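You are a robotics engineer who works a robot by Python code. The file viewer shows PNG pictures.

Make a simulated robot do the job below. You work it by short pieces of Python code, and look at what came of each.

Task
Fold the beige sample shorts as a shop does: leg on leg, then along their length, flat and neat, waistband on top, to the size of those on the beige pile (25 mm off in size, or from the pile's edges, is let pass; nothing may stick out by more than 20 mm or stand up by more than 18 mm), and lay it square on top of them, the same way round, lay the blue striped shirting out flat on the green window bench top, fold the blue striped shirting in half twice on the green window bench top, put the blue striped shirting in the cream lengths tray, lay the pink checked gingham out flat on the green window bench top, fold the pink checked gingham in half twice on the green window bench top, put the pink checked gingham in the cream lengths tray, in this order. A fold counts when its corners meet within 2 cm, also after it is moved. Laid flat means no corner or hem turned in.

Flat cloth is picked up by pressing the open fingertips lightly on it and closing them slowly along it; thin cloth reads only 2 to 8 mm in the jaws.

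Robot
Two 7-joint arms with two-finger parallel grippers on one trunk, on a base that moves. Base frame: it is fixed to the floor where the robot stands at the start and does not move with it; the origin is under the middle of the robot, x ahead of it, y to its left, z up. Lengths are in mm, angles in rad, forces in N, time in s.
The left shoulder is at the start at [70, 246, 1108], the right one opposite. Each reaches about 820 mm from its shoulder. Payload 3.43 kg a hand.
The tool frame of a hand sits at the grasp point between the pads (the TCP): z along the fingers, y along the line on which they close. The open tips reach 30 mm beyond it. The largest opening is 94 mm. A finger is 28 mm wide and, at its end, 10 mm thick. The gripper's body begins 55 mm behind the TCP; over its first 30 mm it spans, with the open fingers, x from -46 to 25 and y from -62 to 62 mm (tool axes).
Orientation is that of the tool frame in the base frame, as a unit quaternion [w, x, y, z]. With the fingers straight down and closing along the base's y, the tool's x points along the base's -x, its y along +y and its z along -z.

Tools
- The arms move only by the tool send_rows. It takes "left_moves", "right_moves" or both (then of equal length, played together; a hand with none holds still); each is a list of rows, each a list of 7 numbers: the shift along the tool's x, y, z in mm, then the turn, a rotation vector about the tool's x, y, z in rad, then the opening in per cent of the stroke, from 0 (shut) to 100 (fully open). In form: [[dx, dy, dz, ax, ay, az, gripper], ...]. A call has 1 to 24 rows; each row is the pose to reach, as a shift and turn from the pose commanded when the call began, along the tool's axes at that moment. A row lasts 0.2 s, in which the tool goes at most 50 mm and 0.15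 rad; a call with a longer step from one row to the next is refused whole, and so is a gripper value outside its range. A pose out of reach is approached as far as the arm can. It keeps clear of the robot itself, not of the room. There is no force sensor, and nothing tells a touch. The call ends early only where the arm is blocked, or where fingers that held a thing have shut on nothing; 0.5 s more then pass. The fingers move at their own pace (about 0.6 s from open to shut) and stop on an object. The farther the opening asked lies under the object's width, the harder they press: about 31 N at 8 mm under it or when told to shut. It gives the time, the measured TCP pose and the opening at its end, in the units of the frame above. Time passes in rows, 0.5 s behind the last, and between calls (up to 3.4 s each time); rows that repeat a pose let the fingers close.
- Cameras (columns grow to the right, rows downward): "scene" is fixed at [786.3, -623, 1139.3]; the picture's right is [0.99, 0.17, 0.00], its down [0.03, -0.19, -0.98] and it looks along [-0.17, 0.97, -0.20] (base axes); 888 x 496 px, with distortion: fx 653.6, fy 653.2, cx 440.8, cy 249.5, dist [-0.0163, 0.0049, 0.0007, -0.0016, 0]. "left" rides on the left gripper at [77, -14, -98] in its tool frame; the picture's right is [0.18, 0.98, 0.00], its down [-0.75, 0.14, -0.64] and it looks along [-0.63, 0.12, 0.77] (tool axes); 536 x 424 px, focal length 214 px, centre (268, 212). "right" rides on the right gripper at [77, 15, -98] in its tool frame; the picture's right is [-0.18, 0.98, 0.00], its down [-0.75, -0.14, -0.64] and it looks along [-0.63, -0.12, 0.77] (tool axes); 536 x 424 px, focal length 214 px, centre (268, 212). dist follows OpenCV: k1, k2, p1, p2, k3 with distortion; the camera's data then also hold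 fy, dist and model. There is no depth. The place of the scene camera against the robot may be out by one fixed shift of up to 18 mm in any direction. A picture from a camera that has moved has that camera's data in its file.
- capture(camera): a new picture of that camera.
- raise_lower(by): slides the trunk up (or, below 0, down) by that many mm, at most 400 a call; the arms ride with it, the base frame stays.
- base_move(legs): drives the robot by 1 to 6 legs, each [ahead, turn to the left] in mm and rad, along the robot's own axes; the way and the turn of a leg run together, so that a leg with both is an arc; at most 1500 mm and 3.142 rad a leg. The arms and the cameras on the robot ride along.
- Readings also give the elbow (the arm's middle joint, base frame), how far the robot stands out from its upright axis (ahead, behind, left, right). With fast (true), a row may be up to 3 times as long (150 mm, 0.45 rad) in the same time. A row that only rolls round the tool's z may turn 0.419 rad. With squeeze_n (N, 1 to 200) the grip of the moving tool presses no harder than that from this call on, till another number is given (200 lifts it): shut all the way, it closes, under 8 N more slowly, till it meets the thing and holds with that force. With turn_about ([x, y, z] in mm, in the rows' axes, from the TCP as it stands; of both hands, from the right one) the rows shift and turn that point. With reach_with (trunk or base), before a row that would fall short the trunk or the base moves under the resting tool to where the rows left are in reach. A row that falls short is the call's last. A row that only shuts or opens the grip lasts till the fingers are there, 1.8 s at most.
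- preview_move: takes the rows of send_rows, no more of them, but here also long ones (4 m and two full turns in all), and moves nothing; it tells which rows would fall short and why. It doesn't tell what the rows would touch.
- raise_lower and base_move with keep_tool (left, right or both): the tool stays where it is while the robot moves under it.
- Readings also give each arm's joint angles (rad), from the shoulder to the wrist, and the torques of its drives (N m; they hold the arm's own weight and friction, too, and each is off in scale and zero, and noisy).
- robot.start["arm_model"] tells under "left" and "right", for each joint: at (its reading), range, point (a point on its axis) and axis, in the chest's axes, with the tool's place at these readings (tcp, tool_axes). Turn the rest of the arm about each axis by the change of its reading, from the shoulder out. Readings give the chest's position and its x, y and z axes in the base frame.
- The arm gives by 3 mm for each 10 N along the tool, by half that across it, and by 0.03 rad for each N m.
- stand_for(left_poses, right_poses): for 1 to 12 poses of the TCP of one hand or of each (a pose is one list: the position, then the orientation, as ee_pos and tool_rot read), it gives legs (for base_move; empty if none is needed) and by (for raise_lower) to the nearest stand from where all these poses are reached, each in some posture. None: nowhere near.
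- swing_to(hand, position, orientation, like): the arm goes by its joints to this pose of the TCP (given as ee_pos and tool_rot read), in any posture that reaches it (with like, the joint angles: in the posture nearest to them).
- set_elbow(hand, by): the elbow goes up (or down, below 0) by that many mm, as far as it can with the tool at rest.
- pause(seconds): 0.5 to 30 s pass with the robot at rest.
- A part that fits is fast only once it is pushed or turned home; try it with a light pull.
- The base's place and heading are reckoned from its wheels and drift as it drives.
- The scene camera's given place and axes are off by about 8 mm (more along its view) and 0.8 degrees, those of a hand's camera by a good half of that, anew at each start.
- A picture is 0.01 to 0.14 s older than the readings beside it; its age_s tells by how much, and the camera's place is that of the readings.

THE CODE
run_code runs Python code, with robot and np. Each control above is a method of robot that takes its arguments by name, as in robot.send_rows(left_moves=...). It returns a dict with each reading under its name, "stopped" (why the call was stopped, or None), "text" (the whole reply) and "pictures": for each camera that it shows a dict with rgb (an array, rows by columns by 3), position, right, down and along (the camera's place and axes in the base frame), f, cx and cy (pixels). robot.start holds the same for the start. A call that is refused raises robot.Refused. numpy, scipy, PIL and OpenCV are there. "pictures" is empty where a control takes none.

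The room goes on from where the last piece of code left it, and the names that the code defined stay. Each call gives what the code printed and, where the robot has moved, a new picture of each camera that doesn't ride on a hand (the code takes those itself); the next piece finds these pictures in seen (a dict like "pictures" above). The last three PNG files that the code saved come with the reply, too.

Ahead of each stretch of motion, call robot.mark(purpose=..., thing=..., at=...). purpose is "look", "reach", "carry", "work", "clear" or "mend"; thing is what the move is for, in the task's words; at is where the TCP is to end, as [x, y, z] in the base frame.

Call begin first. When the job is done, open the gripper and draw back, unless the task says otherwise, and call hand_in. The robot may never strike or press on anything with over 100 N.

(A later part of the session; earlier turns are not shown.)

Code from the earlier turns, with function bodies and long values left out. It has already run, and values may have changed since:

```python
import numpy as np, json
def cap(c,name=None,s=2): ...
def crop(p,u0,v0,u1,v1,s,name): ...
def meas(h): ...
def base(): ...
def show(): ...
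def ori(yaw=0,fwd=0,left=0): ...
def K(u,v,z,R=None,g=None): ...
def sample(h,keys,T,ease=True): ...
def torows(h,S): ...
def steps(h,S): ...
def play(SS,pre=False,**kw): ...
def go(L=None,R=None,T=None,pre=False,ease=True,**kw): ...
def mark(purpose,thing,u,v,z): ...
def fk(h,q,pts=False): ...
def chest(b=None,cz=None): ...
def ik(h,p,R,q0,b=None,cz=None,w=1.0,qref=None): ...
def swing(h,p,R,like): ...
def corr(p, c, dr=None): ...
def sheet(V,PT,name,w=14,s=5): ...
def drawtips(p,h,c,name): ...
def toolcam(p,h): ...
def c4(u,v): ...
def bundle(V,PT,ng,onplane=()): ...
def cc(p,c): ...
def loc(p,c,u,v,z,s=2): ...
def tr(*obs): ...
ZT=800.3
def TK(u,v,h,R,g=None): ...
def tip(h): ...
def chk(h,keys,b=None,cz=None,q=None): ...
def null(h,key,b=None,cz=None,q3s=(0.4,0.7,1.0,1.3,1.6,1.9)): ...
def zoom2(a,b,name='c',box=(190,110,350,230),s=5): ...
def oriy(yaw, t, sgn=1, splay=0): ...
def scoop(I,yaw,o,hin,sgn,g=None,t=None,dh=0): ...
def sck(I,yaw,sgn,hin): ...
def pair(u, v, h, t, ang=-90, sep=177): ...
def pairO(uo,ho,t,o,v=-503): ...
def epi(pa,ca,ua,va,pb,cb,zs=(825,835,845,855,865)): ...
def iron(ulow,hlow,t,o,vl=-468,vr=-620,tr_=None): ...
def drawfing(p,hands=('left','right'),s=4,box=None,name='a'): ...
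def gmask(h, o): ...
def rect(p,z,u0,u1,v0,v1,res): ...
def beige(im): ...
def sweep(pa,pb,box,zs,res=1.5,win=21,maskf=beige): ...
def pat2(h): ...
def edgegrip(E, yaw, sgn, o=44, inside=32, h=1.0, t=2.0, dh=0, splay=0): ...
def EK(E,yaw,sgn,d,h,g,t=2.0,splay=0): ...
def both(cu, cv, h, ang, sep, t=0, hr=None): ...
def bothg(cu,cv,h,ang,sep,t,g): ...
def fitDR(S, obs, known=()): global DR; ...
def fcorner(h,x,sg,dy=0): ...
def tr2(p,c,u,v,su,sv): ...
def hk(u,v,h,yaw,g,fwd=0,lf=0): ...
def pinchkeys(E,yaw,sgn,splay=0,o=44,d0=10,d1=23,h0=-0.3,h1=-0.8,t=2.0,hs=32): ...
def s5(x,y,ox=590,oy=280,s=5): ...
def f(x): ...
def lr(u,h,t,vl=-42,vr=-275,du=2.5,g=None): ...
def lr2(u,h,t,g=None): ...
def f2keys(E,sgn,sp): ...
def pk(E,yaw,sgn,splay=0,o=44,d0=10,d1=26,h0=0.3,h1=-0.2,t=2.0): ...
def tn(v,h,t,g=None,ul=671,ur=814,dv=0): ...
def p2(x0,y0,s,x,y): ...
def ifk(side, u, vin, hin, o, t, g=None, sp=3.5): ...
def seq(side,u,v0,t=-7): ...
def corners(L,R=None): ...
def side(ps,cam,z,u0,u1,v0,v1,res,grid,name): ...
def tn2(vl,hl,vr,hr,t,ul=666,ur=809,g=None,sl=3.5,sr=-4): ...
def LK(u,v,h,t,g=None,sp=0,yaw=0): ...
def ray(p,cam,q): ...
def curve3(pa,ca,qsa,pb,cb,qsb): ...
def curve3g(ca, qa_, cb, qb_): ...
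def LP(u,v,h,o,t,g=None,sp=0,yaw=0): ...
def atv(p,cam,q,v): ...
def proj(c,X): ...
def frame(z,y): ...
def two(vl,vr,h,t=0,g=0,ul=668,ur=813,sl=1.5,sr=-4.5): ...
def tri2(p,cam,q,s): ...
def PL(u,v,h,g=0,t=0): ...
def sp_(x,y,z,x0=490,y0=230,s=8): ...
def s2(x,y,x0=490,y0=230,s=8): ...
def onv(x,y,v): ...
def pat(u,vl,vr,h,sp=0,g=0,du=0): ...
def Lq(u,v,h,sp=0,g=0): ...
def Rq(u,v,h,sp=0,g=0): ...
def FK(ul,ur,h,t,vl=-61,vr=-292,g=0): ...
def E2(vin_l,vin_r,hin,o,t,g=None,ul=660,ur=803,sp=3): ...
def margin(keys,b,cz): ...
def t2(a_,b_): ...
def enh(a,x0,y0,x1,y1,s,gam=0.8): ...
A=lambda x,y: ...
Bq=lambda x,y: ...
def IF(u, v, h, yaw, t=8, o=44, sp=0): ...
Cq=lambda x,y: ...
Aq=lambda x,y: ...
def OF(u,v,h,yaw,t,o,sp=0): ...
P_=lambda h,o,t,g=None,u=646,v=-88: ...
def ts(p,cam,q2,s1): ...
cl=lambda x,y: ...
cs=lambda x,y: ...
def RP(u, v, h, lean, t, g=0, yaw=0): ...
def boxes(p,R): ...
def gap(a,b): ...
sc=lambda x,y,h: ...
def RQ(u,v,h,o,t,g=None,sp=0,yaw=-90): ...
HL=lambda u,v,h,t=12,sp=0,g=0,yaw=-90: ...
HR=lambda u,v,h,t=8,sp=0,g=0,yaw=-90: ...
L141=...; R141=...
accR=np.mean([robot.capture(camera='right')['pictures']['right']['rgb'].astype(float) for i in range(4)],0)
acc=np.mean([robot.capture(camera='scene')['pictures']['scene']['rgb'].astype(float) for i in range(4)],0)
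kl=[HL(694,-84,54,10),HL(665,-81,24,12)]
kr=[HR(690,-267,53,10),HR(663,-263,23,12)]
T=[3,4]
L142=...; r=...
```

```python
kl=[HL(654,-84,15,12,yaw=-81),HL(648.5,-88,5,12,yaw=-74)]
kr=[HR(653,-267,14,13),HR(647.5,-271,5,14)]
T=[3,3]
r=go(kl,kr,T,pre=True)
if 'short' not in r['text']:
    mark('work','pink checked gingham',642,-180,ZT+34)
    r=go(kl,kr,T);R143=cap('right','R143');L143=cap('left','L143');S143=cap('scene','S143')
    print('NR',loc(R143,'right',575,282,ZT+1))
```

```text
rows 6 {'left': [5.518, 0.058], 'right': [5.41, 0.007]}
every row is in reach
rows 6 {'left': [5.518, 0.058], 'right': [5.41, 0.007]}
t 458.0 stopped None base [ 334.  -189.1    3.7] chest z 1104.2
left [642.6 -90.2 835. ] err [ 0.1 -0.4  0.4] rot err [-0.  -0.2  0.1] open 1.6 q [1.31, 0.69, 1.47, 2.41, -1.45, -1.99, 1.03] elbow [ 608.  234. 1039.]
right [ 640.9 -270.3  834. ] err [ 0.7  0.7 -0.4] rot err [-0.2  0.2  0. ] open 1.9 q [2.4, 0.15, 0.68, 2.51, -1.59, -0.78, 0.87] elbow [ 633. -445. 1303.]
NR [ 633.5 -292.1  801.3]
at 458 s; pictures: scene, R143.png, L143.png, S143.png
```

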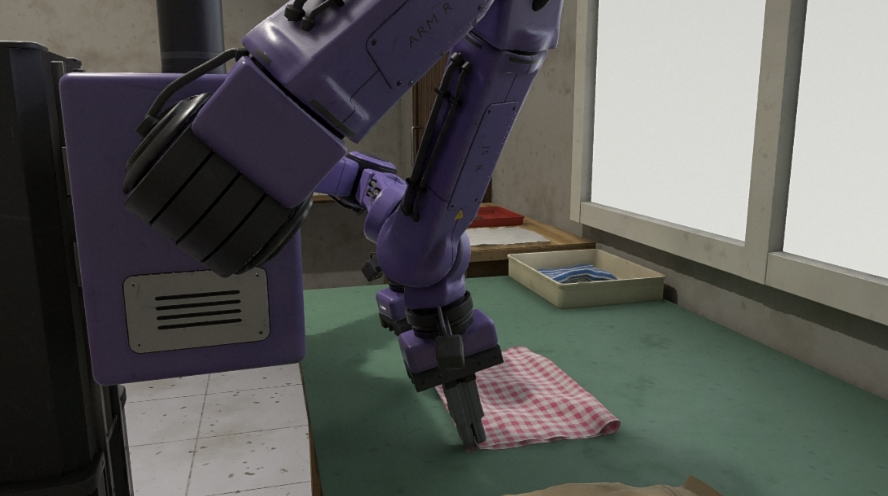

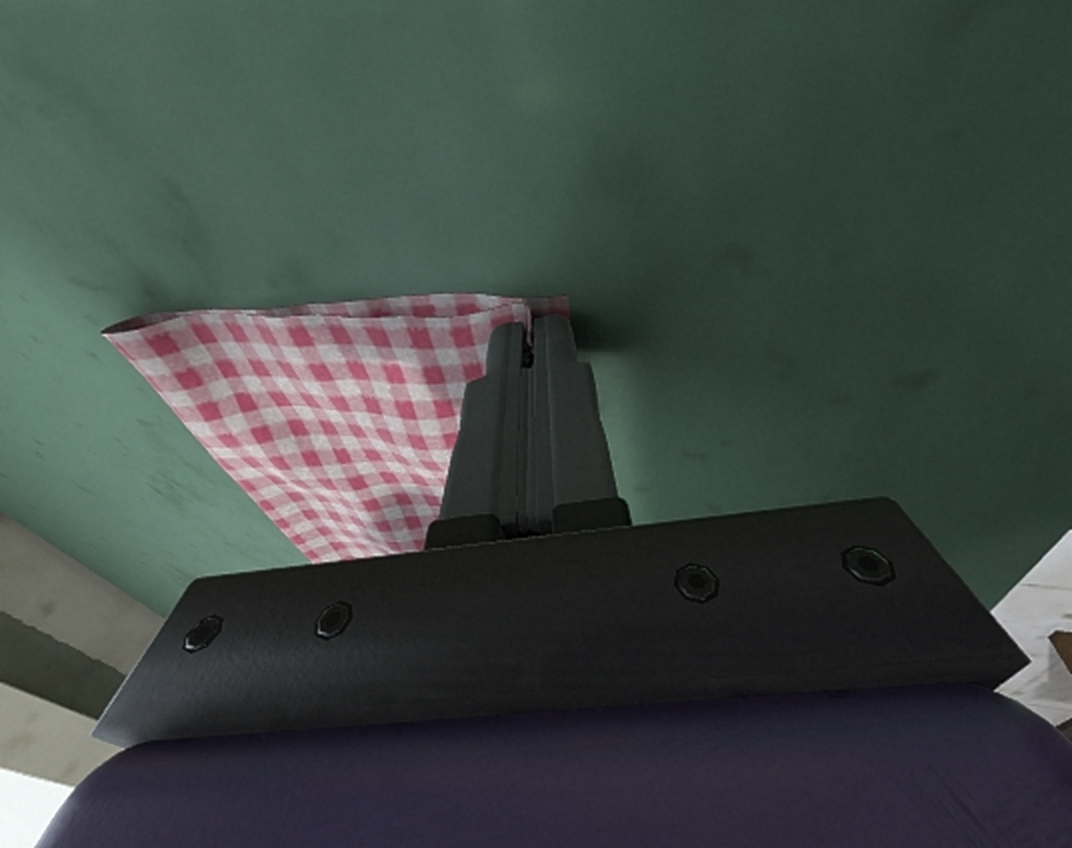

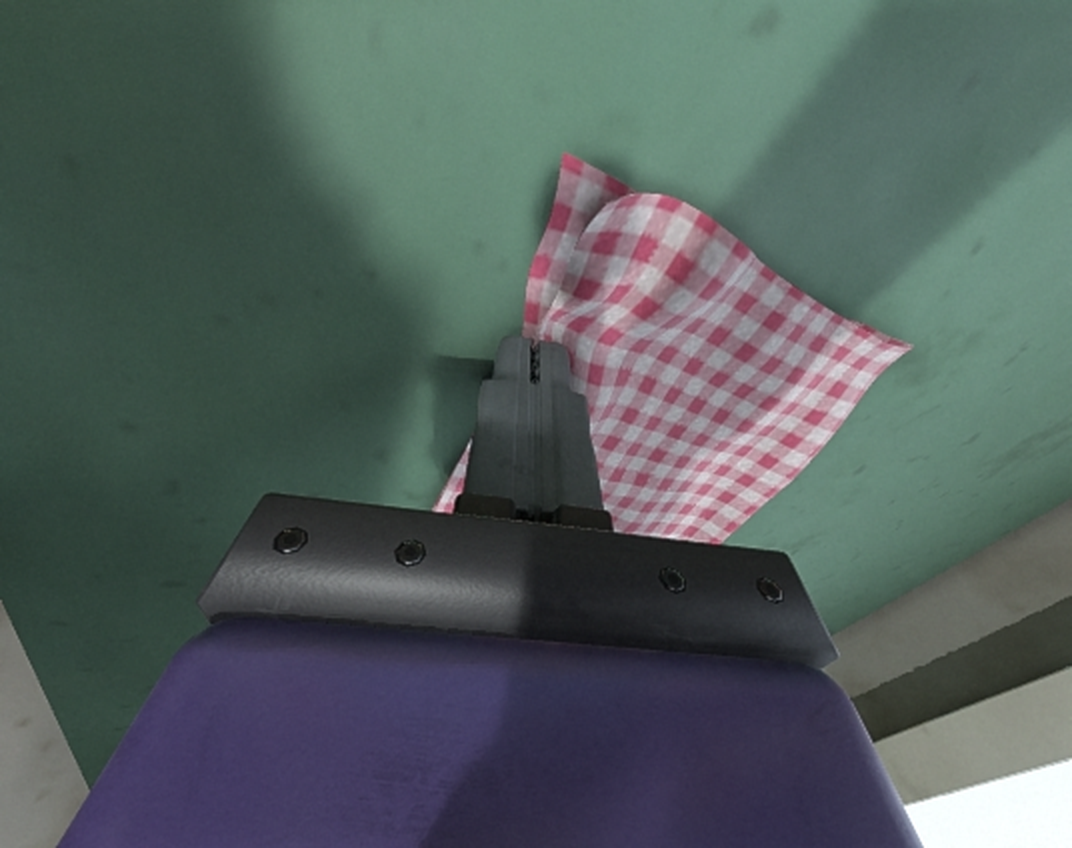

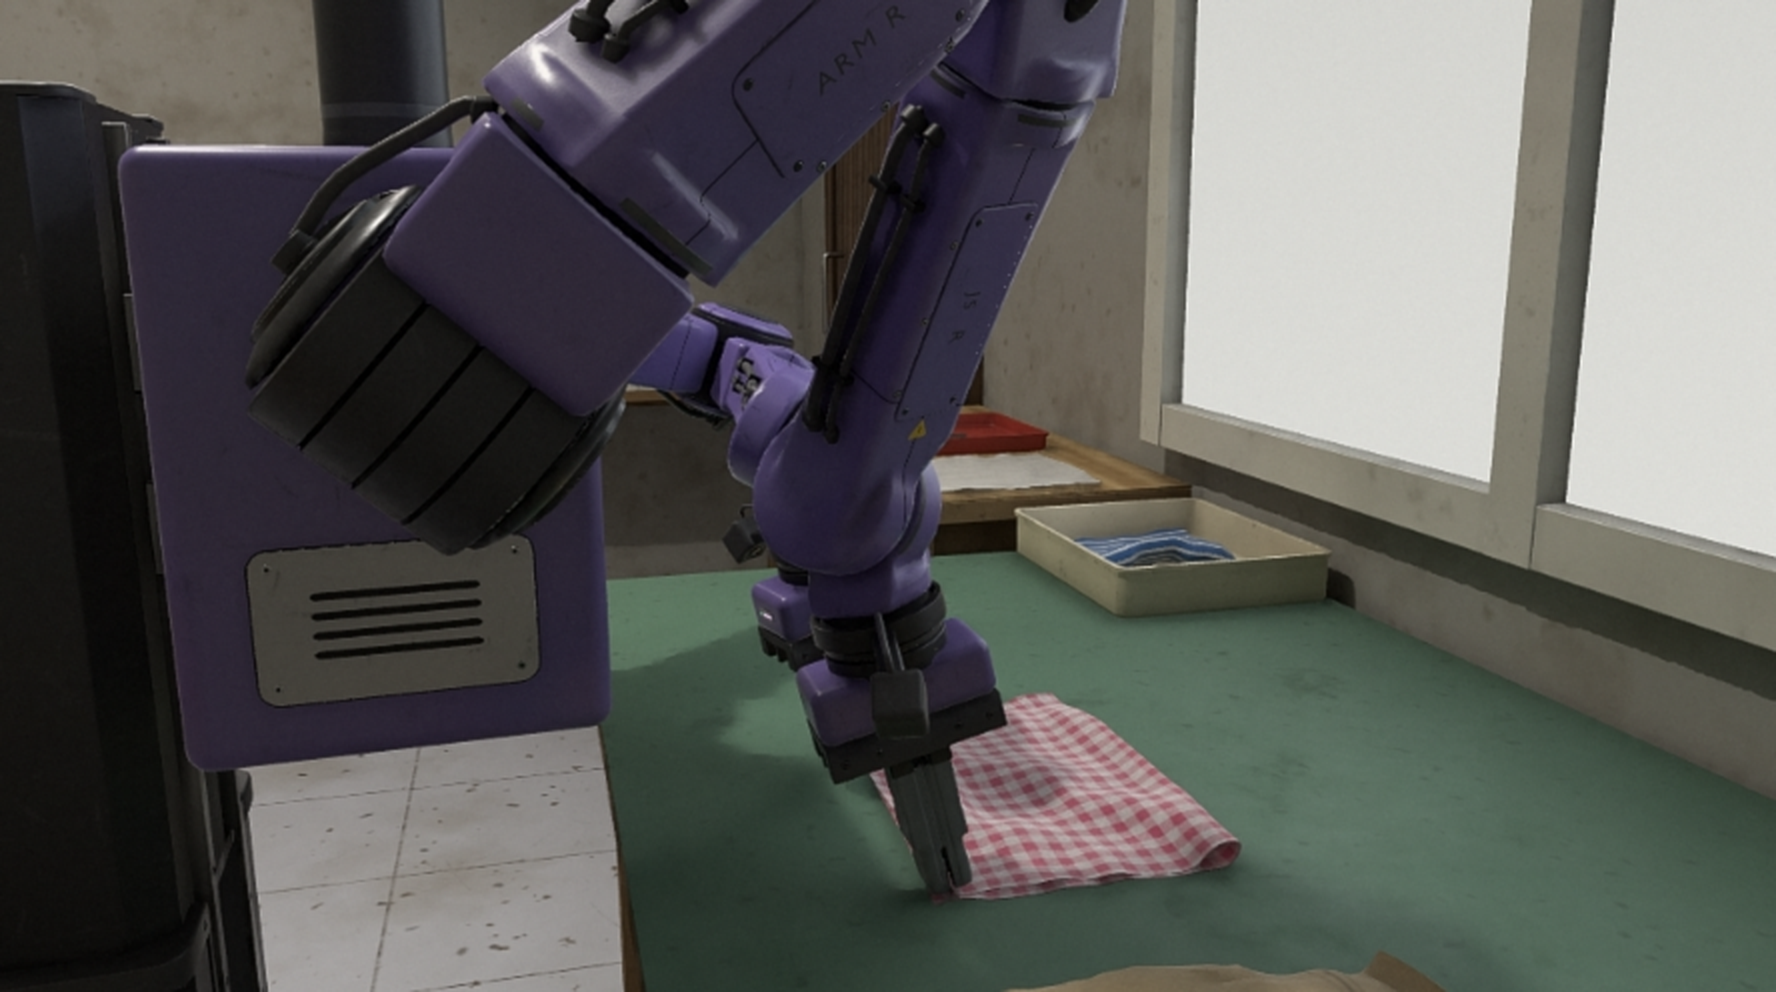

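```python
accL=np.mean([robot.capture(camera='left')['pictures']['left']['rgb'].astype(float) for i in range(4)],0)
enh(accL,250,70,380,190,8,0.8).save('c1.png');crop(L142,210,65,370,185,7,'c2')
print('NL',loc(L143,'left',566,151,ZT+3),loc(L143,'left',566,151,ZT+10),'NL before',ts(L142,'left',(438,145),(413.5,360.5)))
for q in [(630,194),(600,215),(580,245),(565,285),(550,310)]: print(q,loc(L143,'left',*q,ZT+4),loc(L143,'left',*q,ZT+14))
print('NR',loc(R143,'right',568,296,ZT+1),'apexR',loc(R143,'right',101,333,ZT+7),'apexL',loc(L143,'left',913,347,ZT+5))
```

```text
NL [628.3 -23.7 803.3] [626.1 -23.4 810.3] NL before (array([633.5, -20.4,   3.5]), [1.3, 1.3])
(630, 194) [650.4 -24.8 804.3] [645.4 -24.4 814.3]
(600, 215) [645.2 -33.2 804.3] [640.6 -32.1 814.3]
(580, 245) [644.1 -42.9 804.3] [639.6 -41.  814.3]
(565, 285) [646.  -55.7 804.3] [641.3 -52.8 814.3]
(550, 310) [645.5 -65.2 804.3] [640.8 -61.5 814.3]
NR [ 636.  -288.2  801.3] apexR [ 828.1 -289.5  807.3] apexL [809.  -21.3 805.3]
at 458 s; pictures: c1.png, c2.png
```

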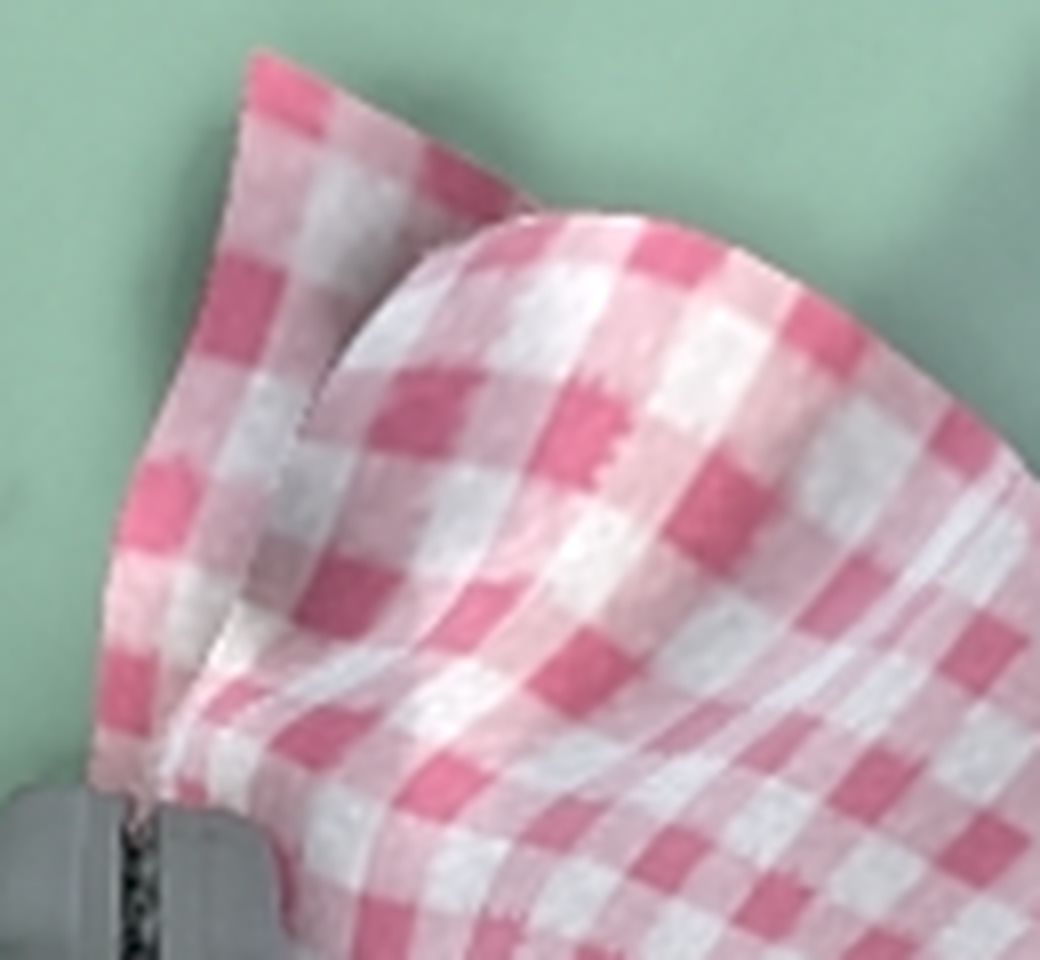

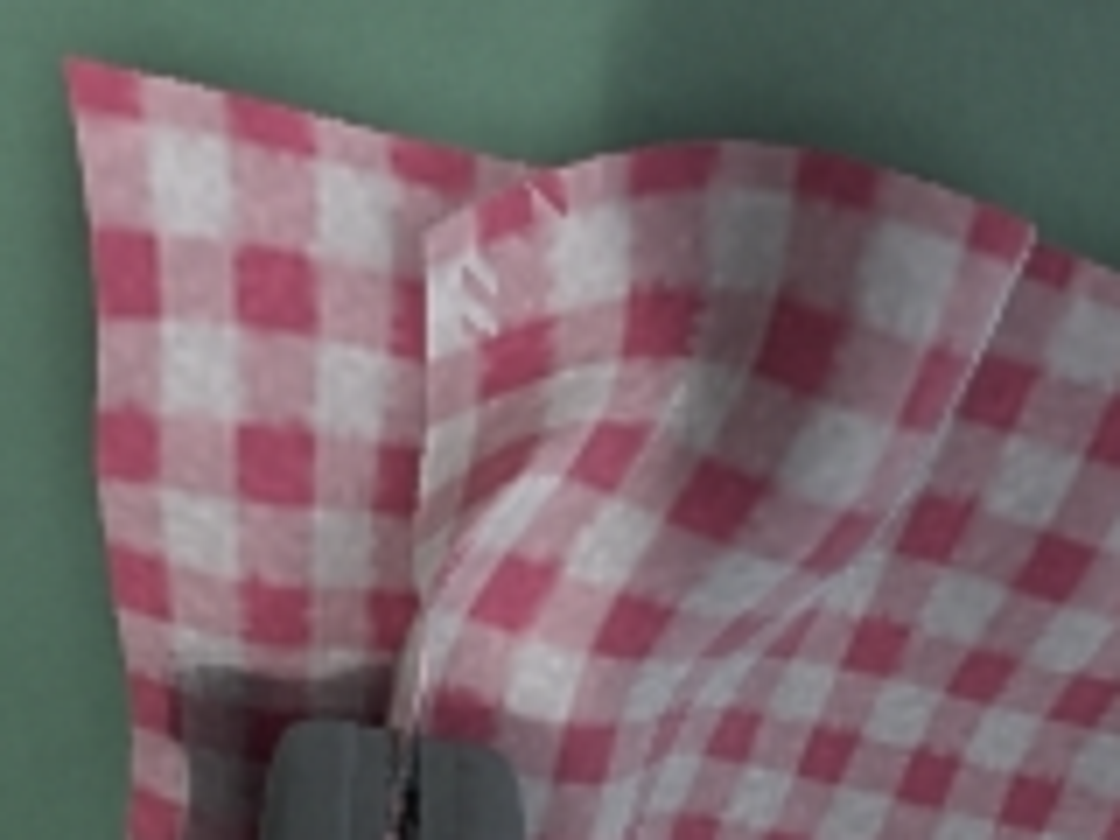

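```python
kl=[HL(648,-86,25,12,3,yaw=-70)]
r=go(kl,None,[4],pre=True)
if 'short' not in r['text']:
    mark('mend','pink checked gingham',642,-88,ZT+54)
    r=go(kl,None,[4]);L144=cap('left','L144');crop(L144,250,70,380,190,8,'c1');S144=cap('scene','S144')
```

```text
rows 4 {'left': [6.127, 0.024]}
every row is in reach
rows 4 {'left': [6.127, 0.024]}
t 459.4 stopped None base [ 334.  -189.1    3.7] chest z 1104.2
left [642.2 -87.4 854.1] err [ 0.6 -0.7 -0.5] rot err [-0.1 -0.  -0.1] open 1.6 q [1.35, 0.73, 1.51, 2.45, -1.42, -1.96, 1.07] elbow [ 603.  244. 1050.]
right [ 640.6 -270.5  834. ] err [ 0.3  0.5 -0.4] rot err [-0.2  0.2  0. ] open 1.9 q [2.4, 0.15, 0.68, 2.51, -1.6, -0.78, 0.87] elbow [ 632. -446. 1303.]
at 459 s; pictures: scene, L144.png, c1.png, S144.png
```

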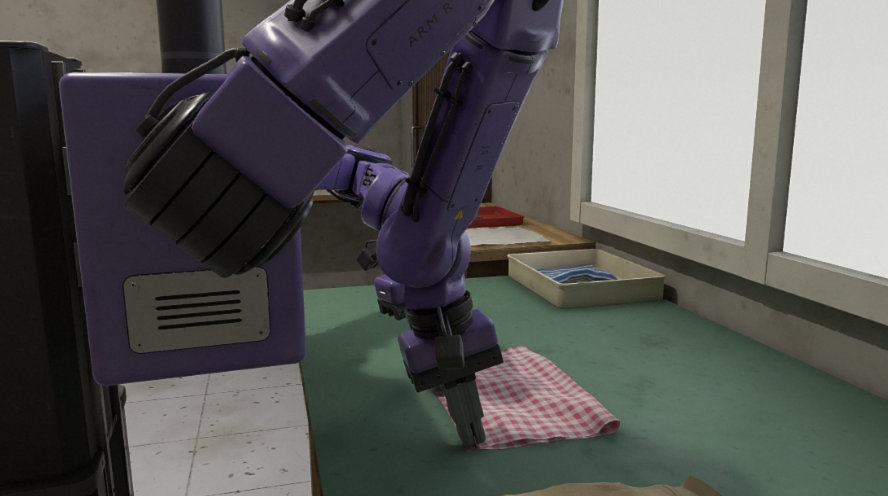

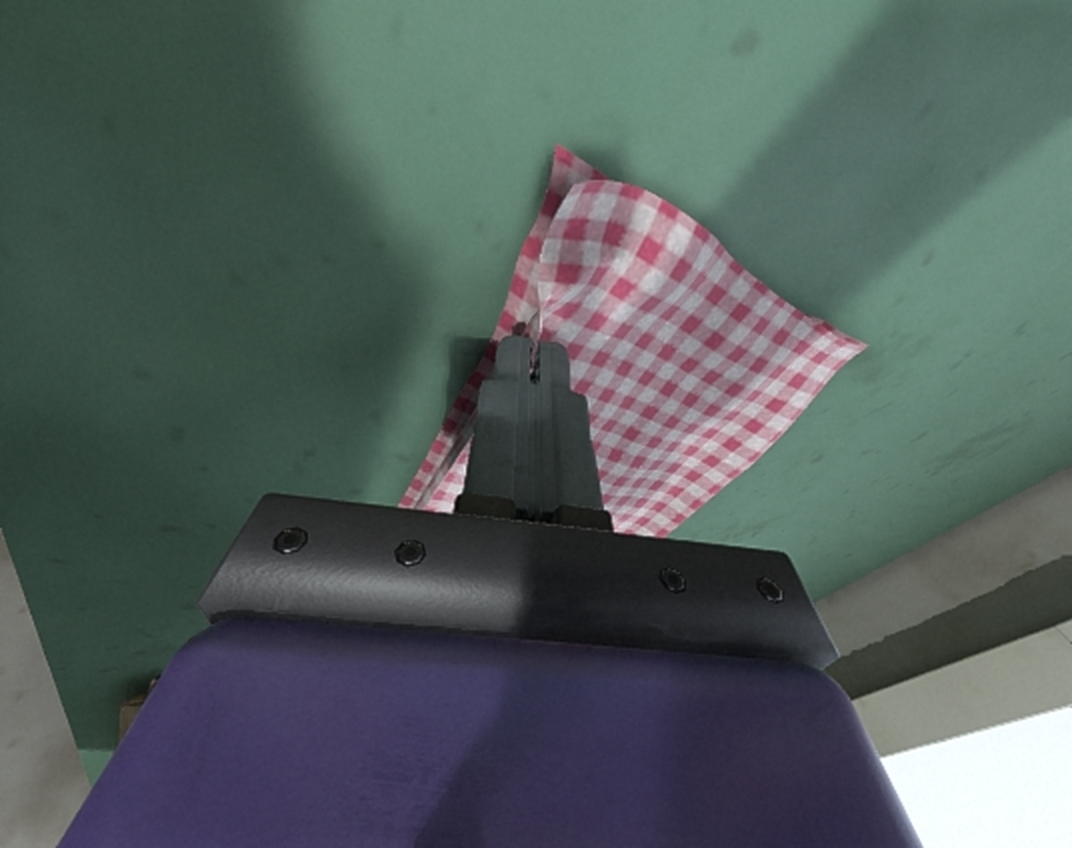

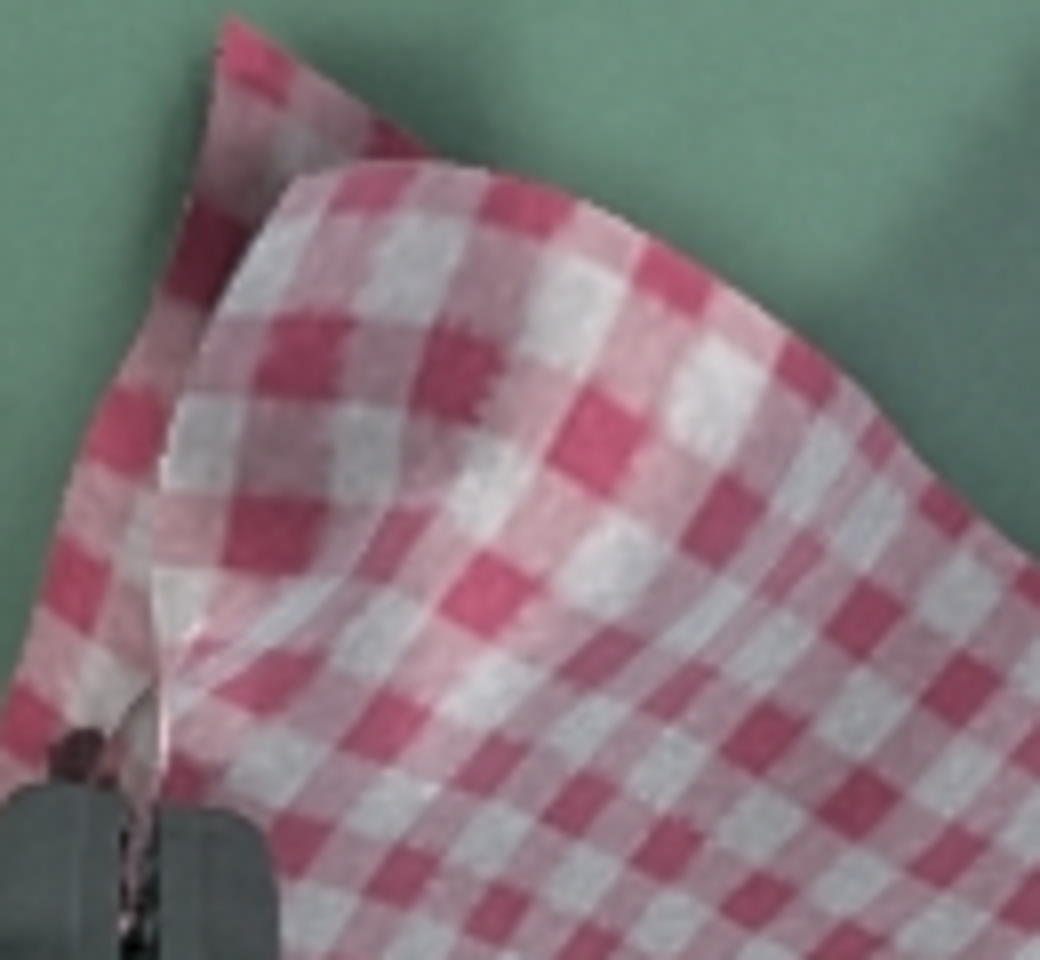

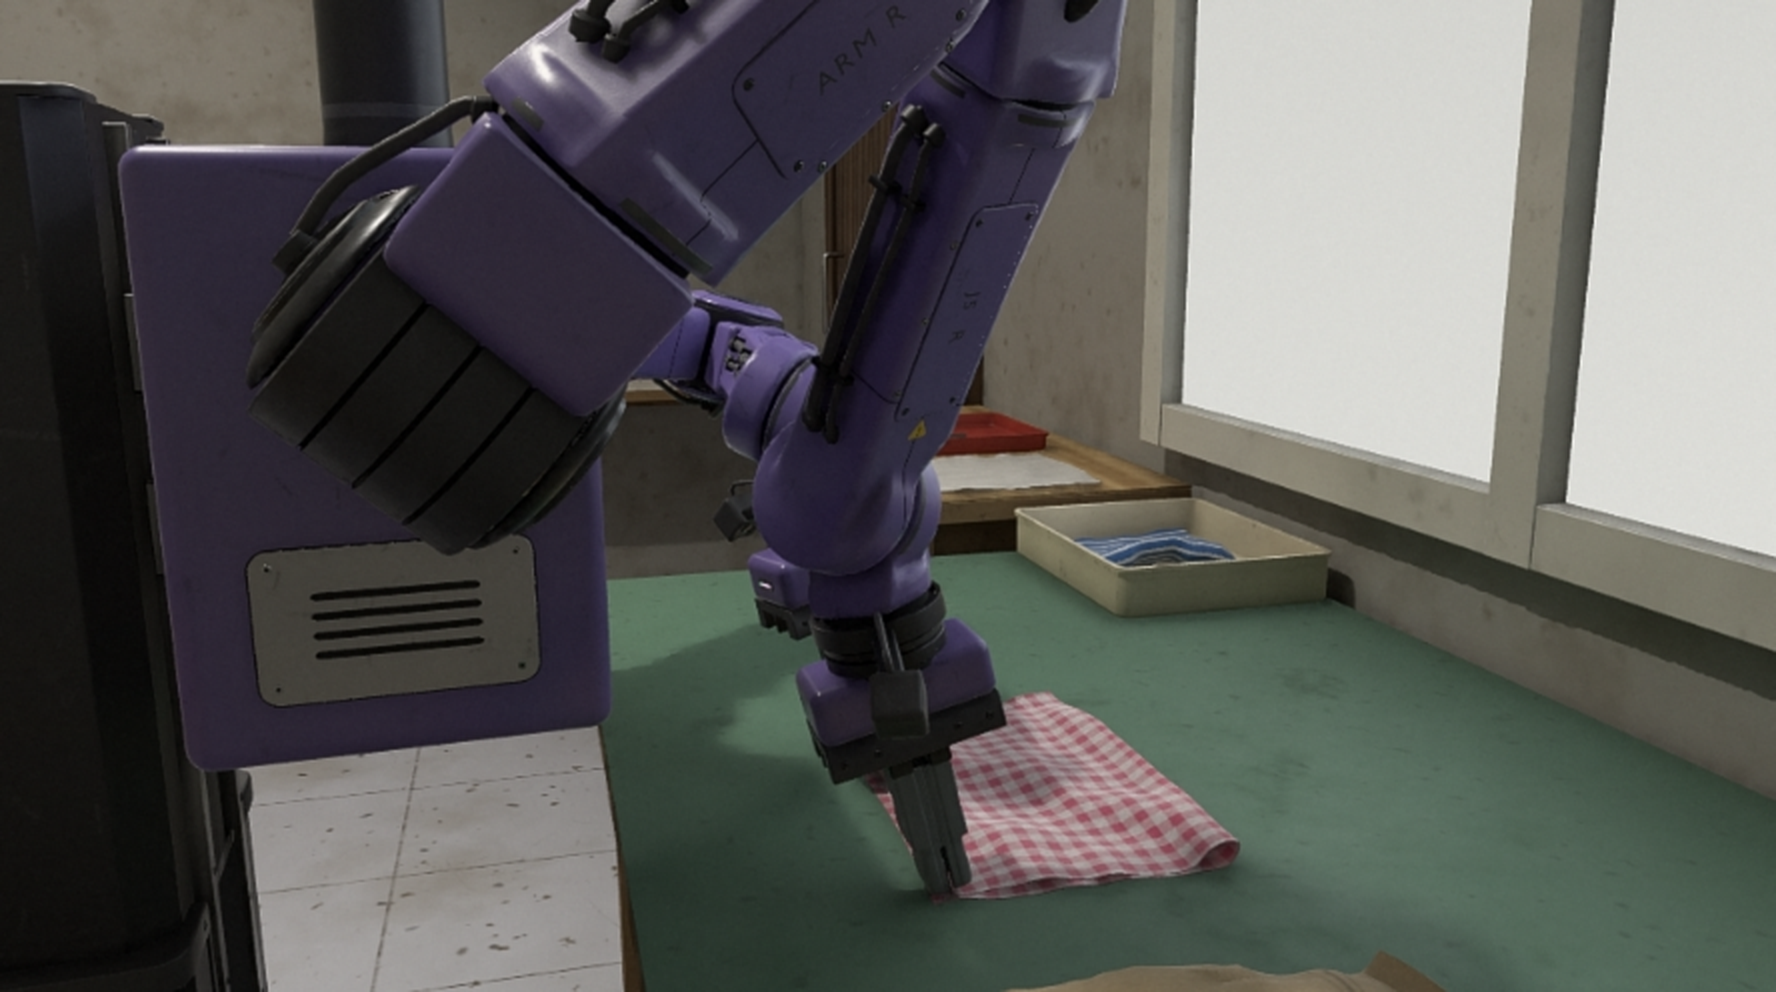

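```python
print('NL',loc(L144,'left',557,144,ZT+3),'tip',[loc(L144,'left',573,184,ZT+h) for h in (4,10,16)])
kl=[HL(648,-85.5,14,12,2,yaw=-70),HL(650,-88,4.5,12,0,yaw=-74)]
r=go(kl,None,[2,3],pre=True)
if 'short' not in r['text']:
    mark('mend','pink checked gingham',644,-90,ZT+34)
    r=go(kl,None,[2,3]);L145=cap('left','L145');crop(L145,250,70,380,190,8,'c1')
```

```text
NL [626.7 -24.5 803.3] tip [array([636.6, -30.9, 804.3]), array([634.2, -30.2, 810.3]), array([631.9, -29.5, 816.3])]
rows 5 {'left': [5.688, 0.029]}
every row is in reach
rows 5 {'left': [5.688, 0.029]}
t 461.0 stopped None base [ 334.  -189.1    3.7] chest z 1103.4
left [644.2 -90.2 834.8] err [ 0.2 -0.5  0.7] rot err [0.2 0.  0.1] open 1.6 q [1.32, 0.68, 1.47, 2.4, -1.44, -1.98, 1.03] elbow [ 610.  233. 1040.]
right [ 640.5 -270.5  834. ] err [ 0.3  0.5 -0.4] rot err [-0.2  0.2  0. ] open 1.9 q [2.41, 0.16, 0.68, 2.51, -1.59, -0.78, 0.87] elbow [ 631. -445. 1303.]
at 461 s; pictures: scene, L145.png, c1.png
```

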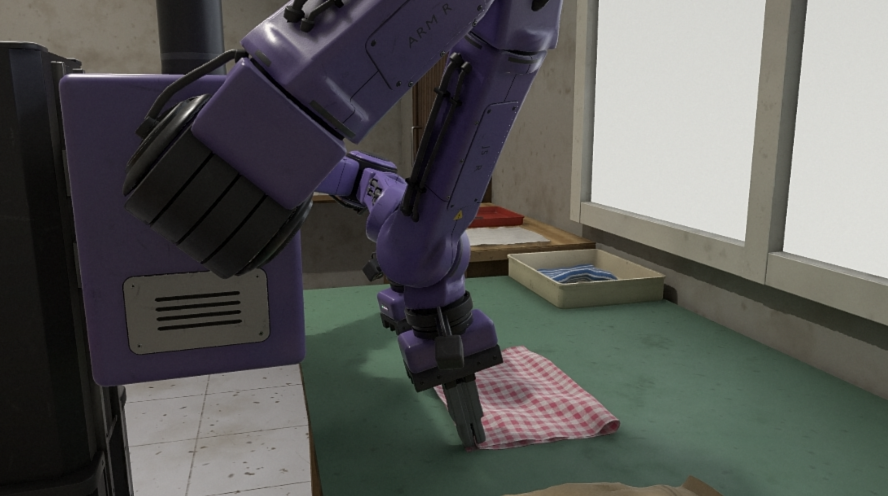

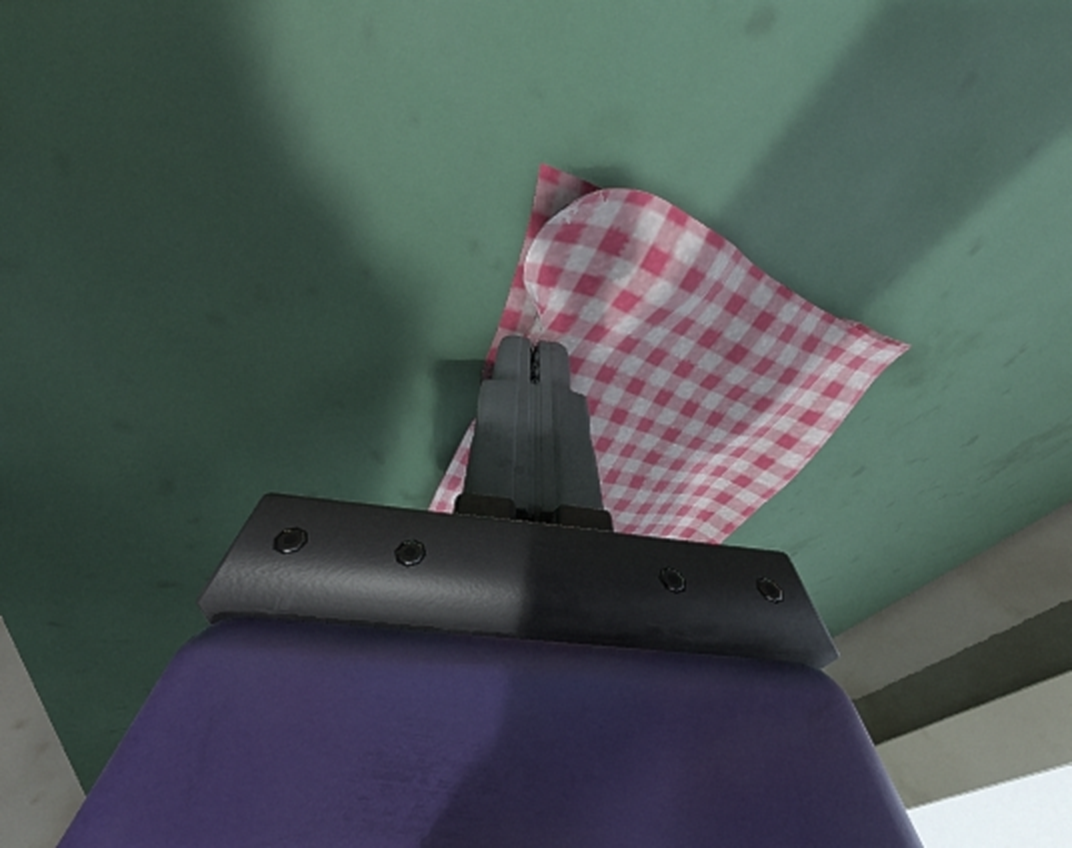

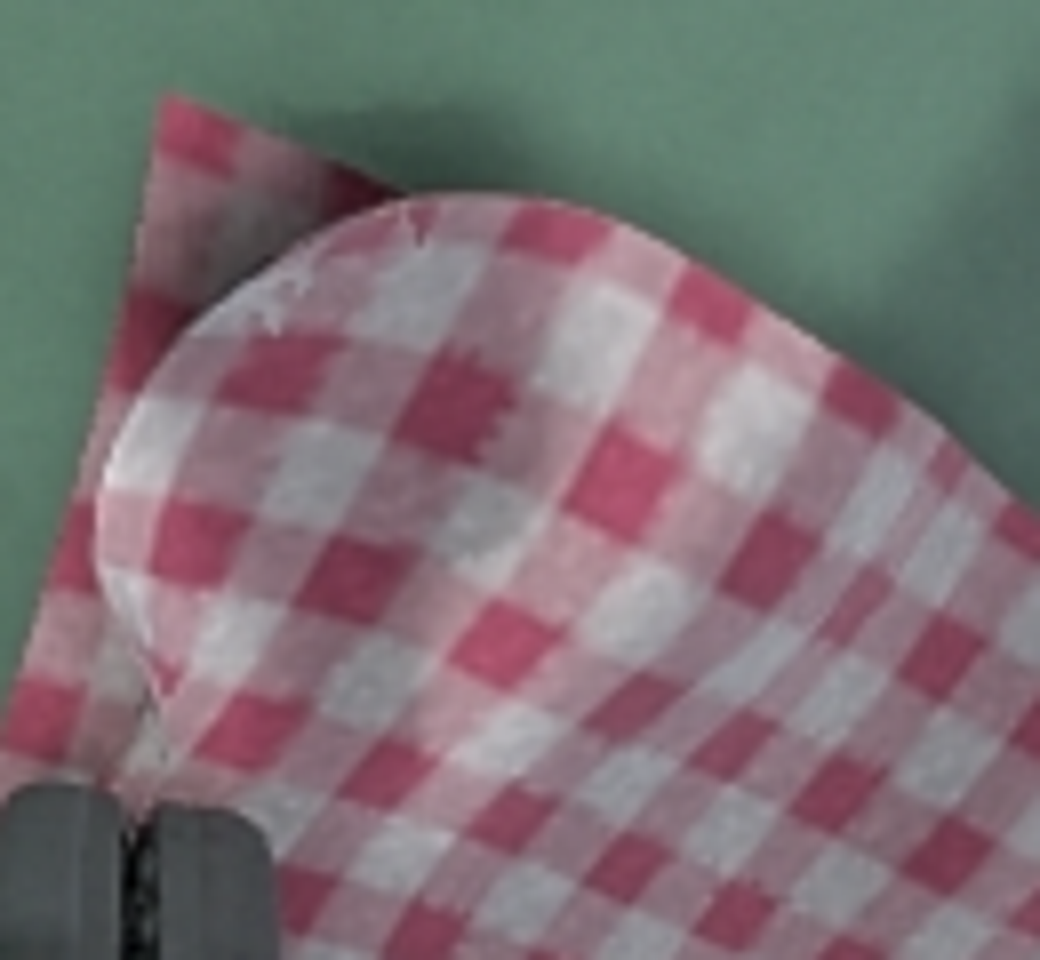

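```python
kl=[HL(648.5,-86,28,11,3,yaw=-56)]
k2=[HL(650,-89,16,11,2,yaw=-58),HL(654,-97,4.5,12,0,yaw=-66)]
r=go(kl+k2,None,[5,2,3],pre=True)
if 'short' not in r['text']:
    mark('mend','pink checked gingham',648,-99,ZT+34)
    r=go(kl,None,[5]);L146=cap('left','L146');crop(L146,250,70,380,190,8,'c1')
    r=go(k2,None,[2,3]);L147=cap('left','L147');crop(L147,250,60,380,190,8,'c2')
```

```text
rows 10 {'left': [7.57, 0.076]}
every row is in reach
rows 5 {'left': [5.868, 0.077]}
t 462.6 stopped None base [ 334.  -189.1    3.7] chest z 1103.2
left [643.4 -88.6 857.1] err [ 0.6 -0.7 -0.6] rot err [-0.   0.   0.2] open 1.6 q [1.4, 0.69, 1.49, 2.42, -1.32, -2.0, 1.35] elbow [ 614.  235. 1059.]
right [ 640.7 -270.5  834. ] err [ 0.4  0.5 -0.4] rot err [-0.2  0.2  0. ] open 1.9 q [2.41, 0.16, 0.68, 2.51, -1.59, -0.78, 0.87] elbow [ 631. -445. 1303.]
rows 5 {'left': [6.631, 0.057]}
t 464.1 stopped None base [ 334.  -189.1    3.7] chest z 1102.7
left [648.4 -99.4 834.4] err [0.1 0.1 0.3] rot err [-0.1 -0.1 -0. ] open 1.6 q [1.34, 0.62, 1.46, 2.36, -1.4, -2.0, 1.19] elbow [ 622.  219. 1042.]
right [ 640.4 -270.6  834. ] err [ 0.2  0.4 -0.4] rot err [-0.3  0.2  0. ] open 1.9 q [2.41, 0.16, 0.68, 2.51, -1.58, -0.78, 0.87] elbow [ 631. -446. 1302.]
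at 464 s; pictures: scene, c1.png, L147.png, c2.png
```

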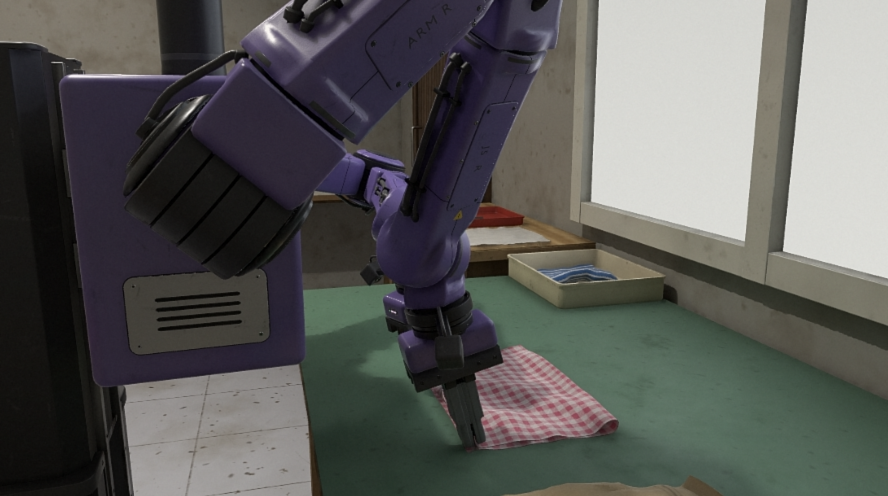

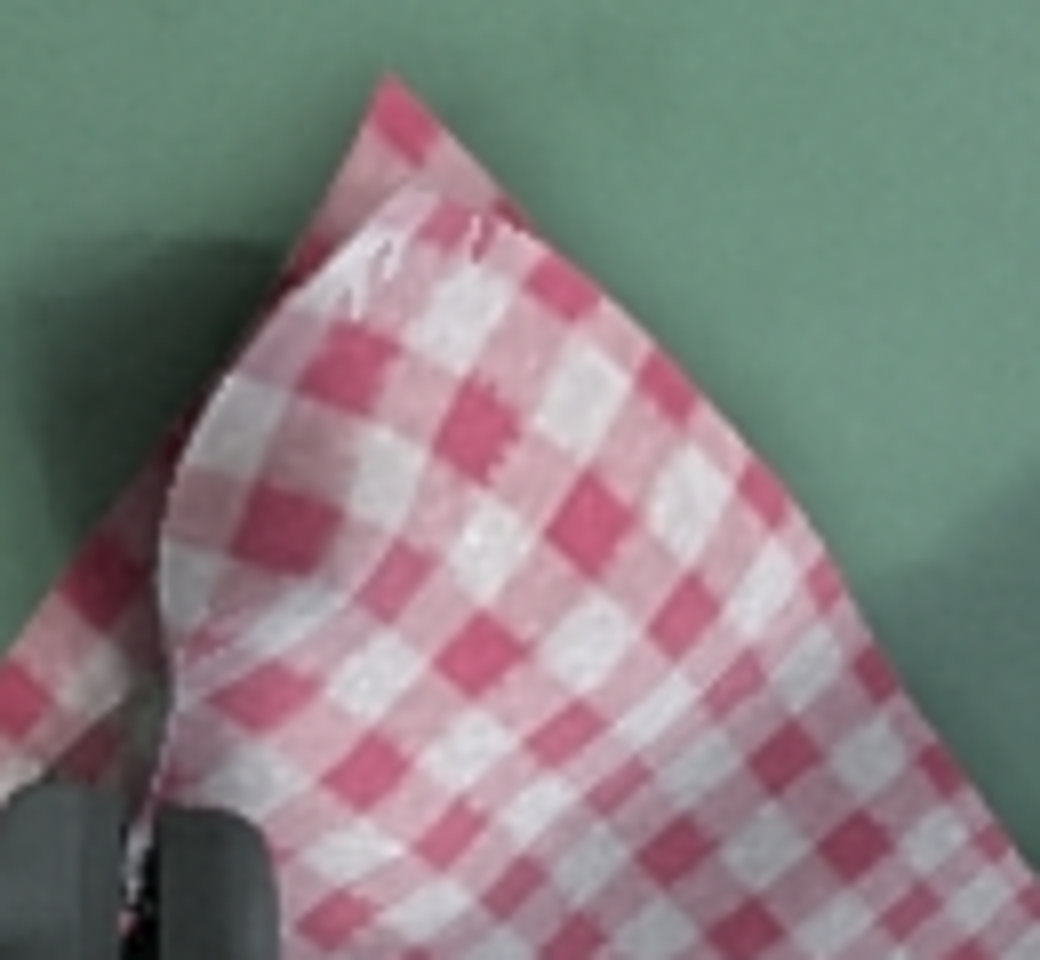

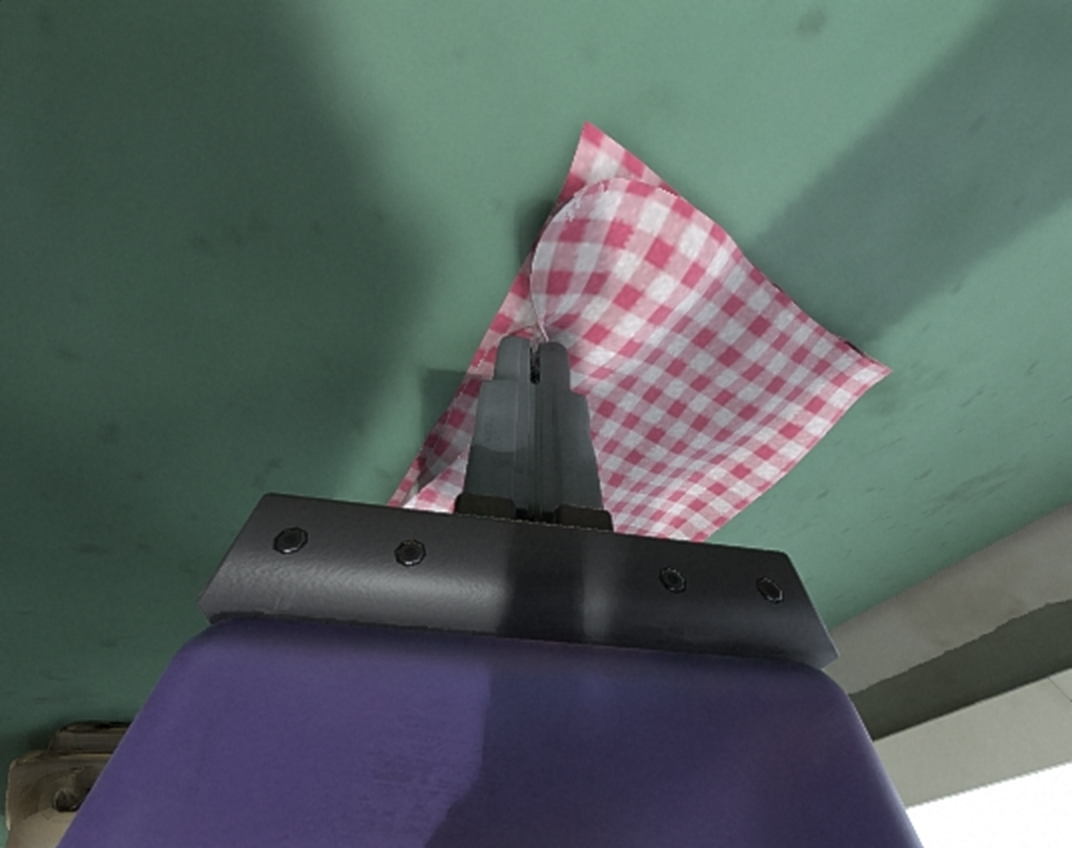

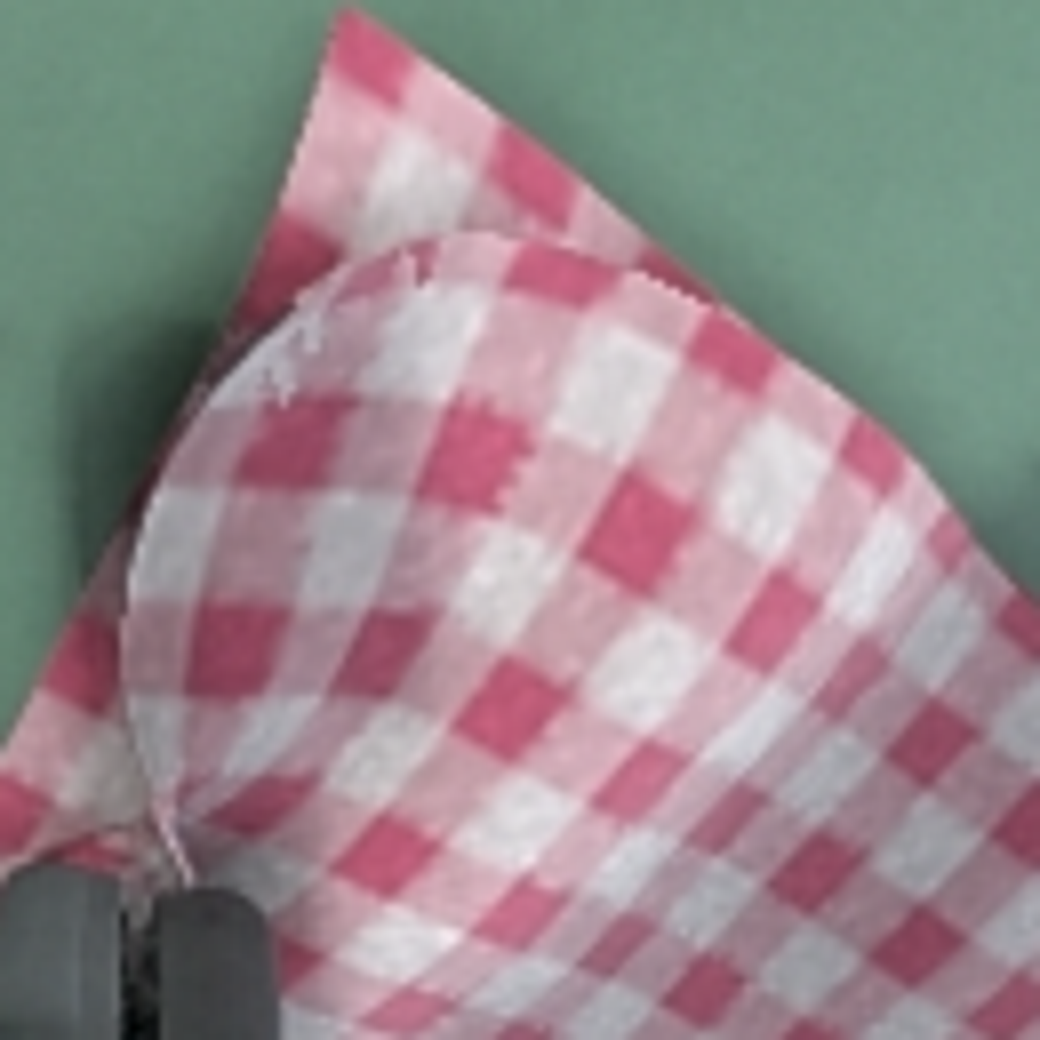

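```python
kl=[LP(655,-97,5,14,10,None,0,-66),LP(655,-96,10,26,6,None,0,-68),LP(654,-85,32,30,3,None,0,-78),LP(652,-58,36,34,2,None,0,-88)]
T=[2,2,3,4]
r=go(kl,None,T,pre=True)
if 'short' not in r['text']:
    mark('mend','pink checked gingham',635,-58,ZT+66)
    r=go(kl,None,T);L148=cap('left','L148');crop(L148,225,110,345,220,9,'c1');S148=cap('scene','S148')
```

```text
rows 11 {'left': [11.052, 0.066]}
every row is in reach
rows 11 {'left': [11.052, 0.066]}
t 466.9 stopped None base [ 334.1 -189.1    3.7] chest z 1103.4
left [634.3 -58.9 865.4] err [ 0.3 -0.3 -0.3] rot err [ 0.1  0.1 -0.2] open 34.8 q [1.32, 0.87, 1.61, 2.44, -1.19, -1.95, 0.6] elbow [ 578.  272. 1053.]
right [ 640.6 -270.7  834. ] err [ 0.4  0.3 -0.4] rot err [-0.3  0.2  0. ] open 1.9 q [2.41, 0.15, 0.68, 2.51, -1.59, -0.78, 0.87] elbow [ 631. -445. 1303.]
at 467 s; pictures: scene, L148.png, c1.png, S148.png
```

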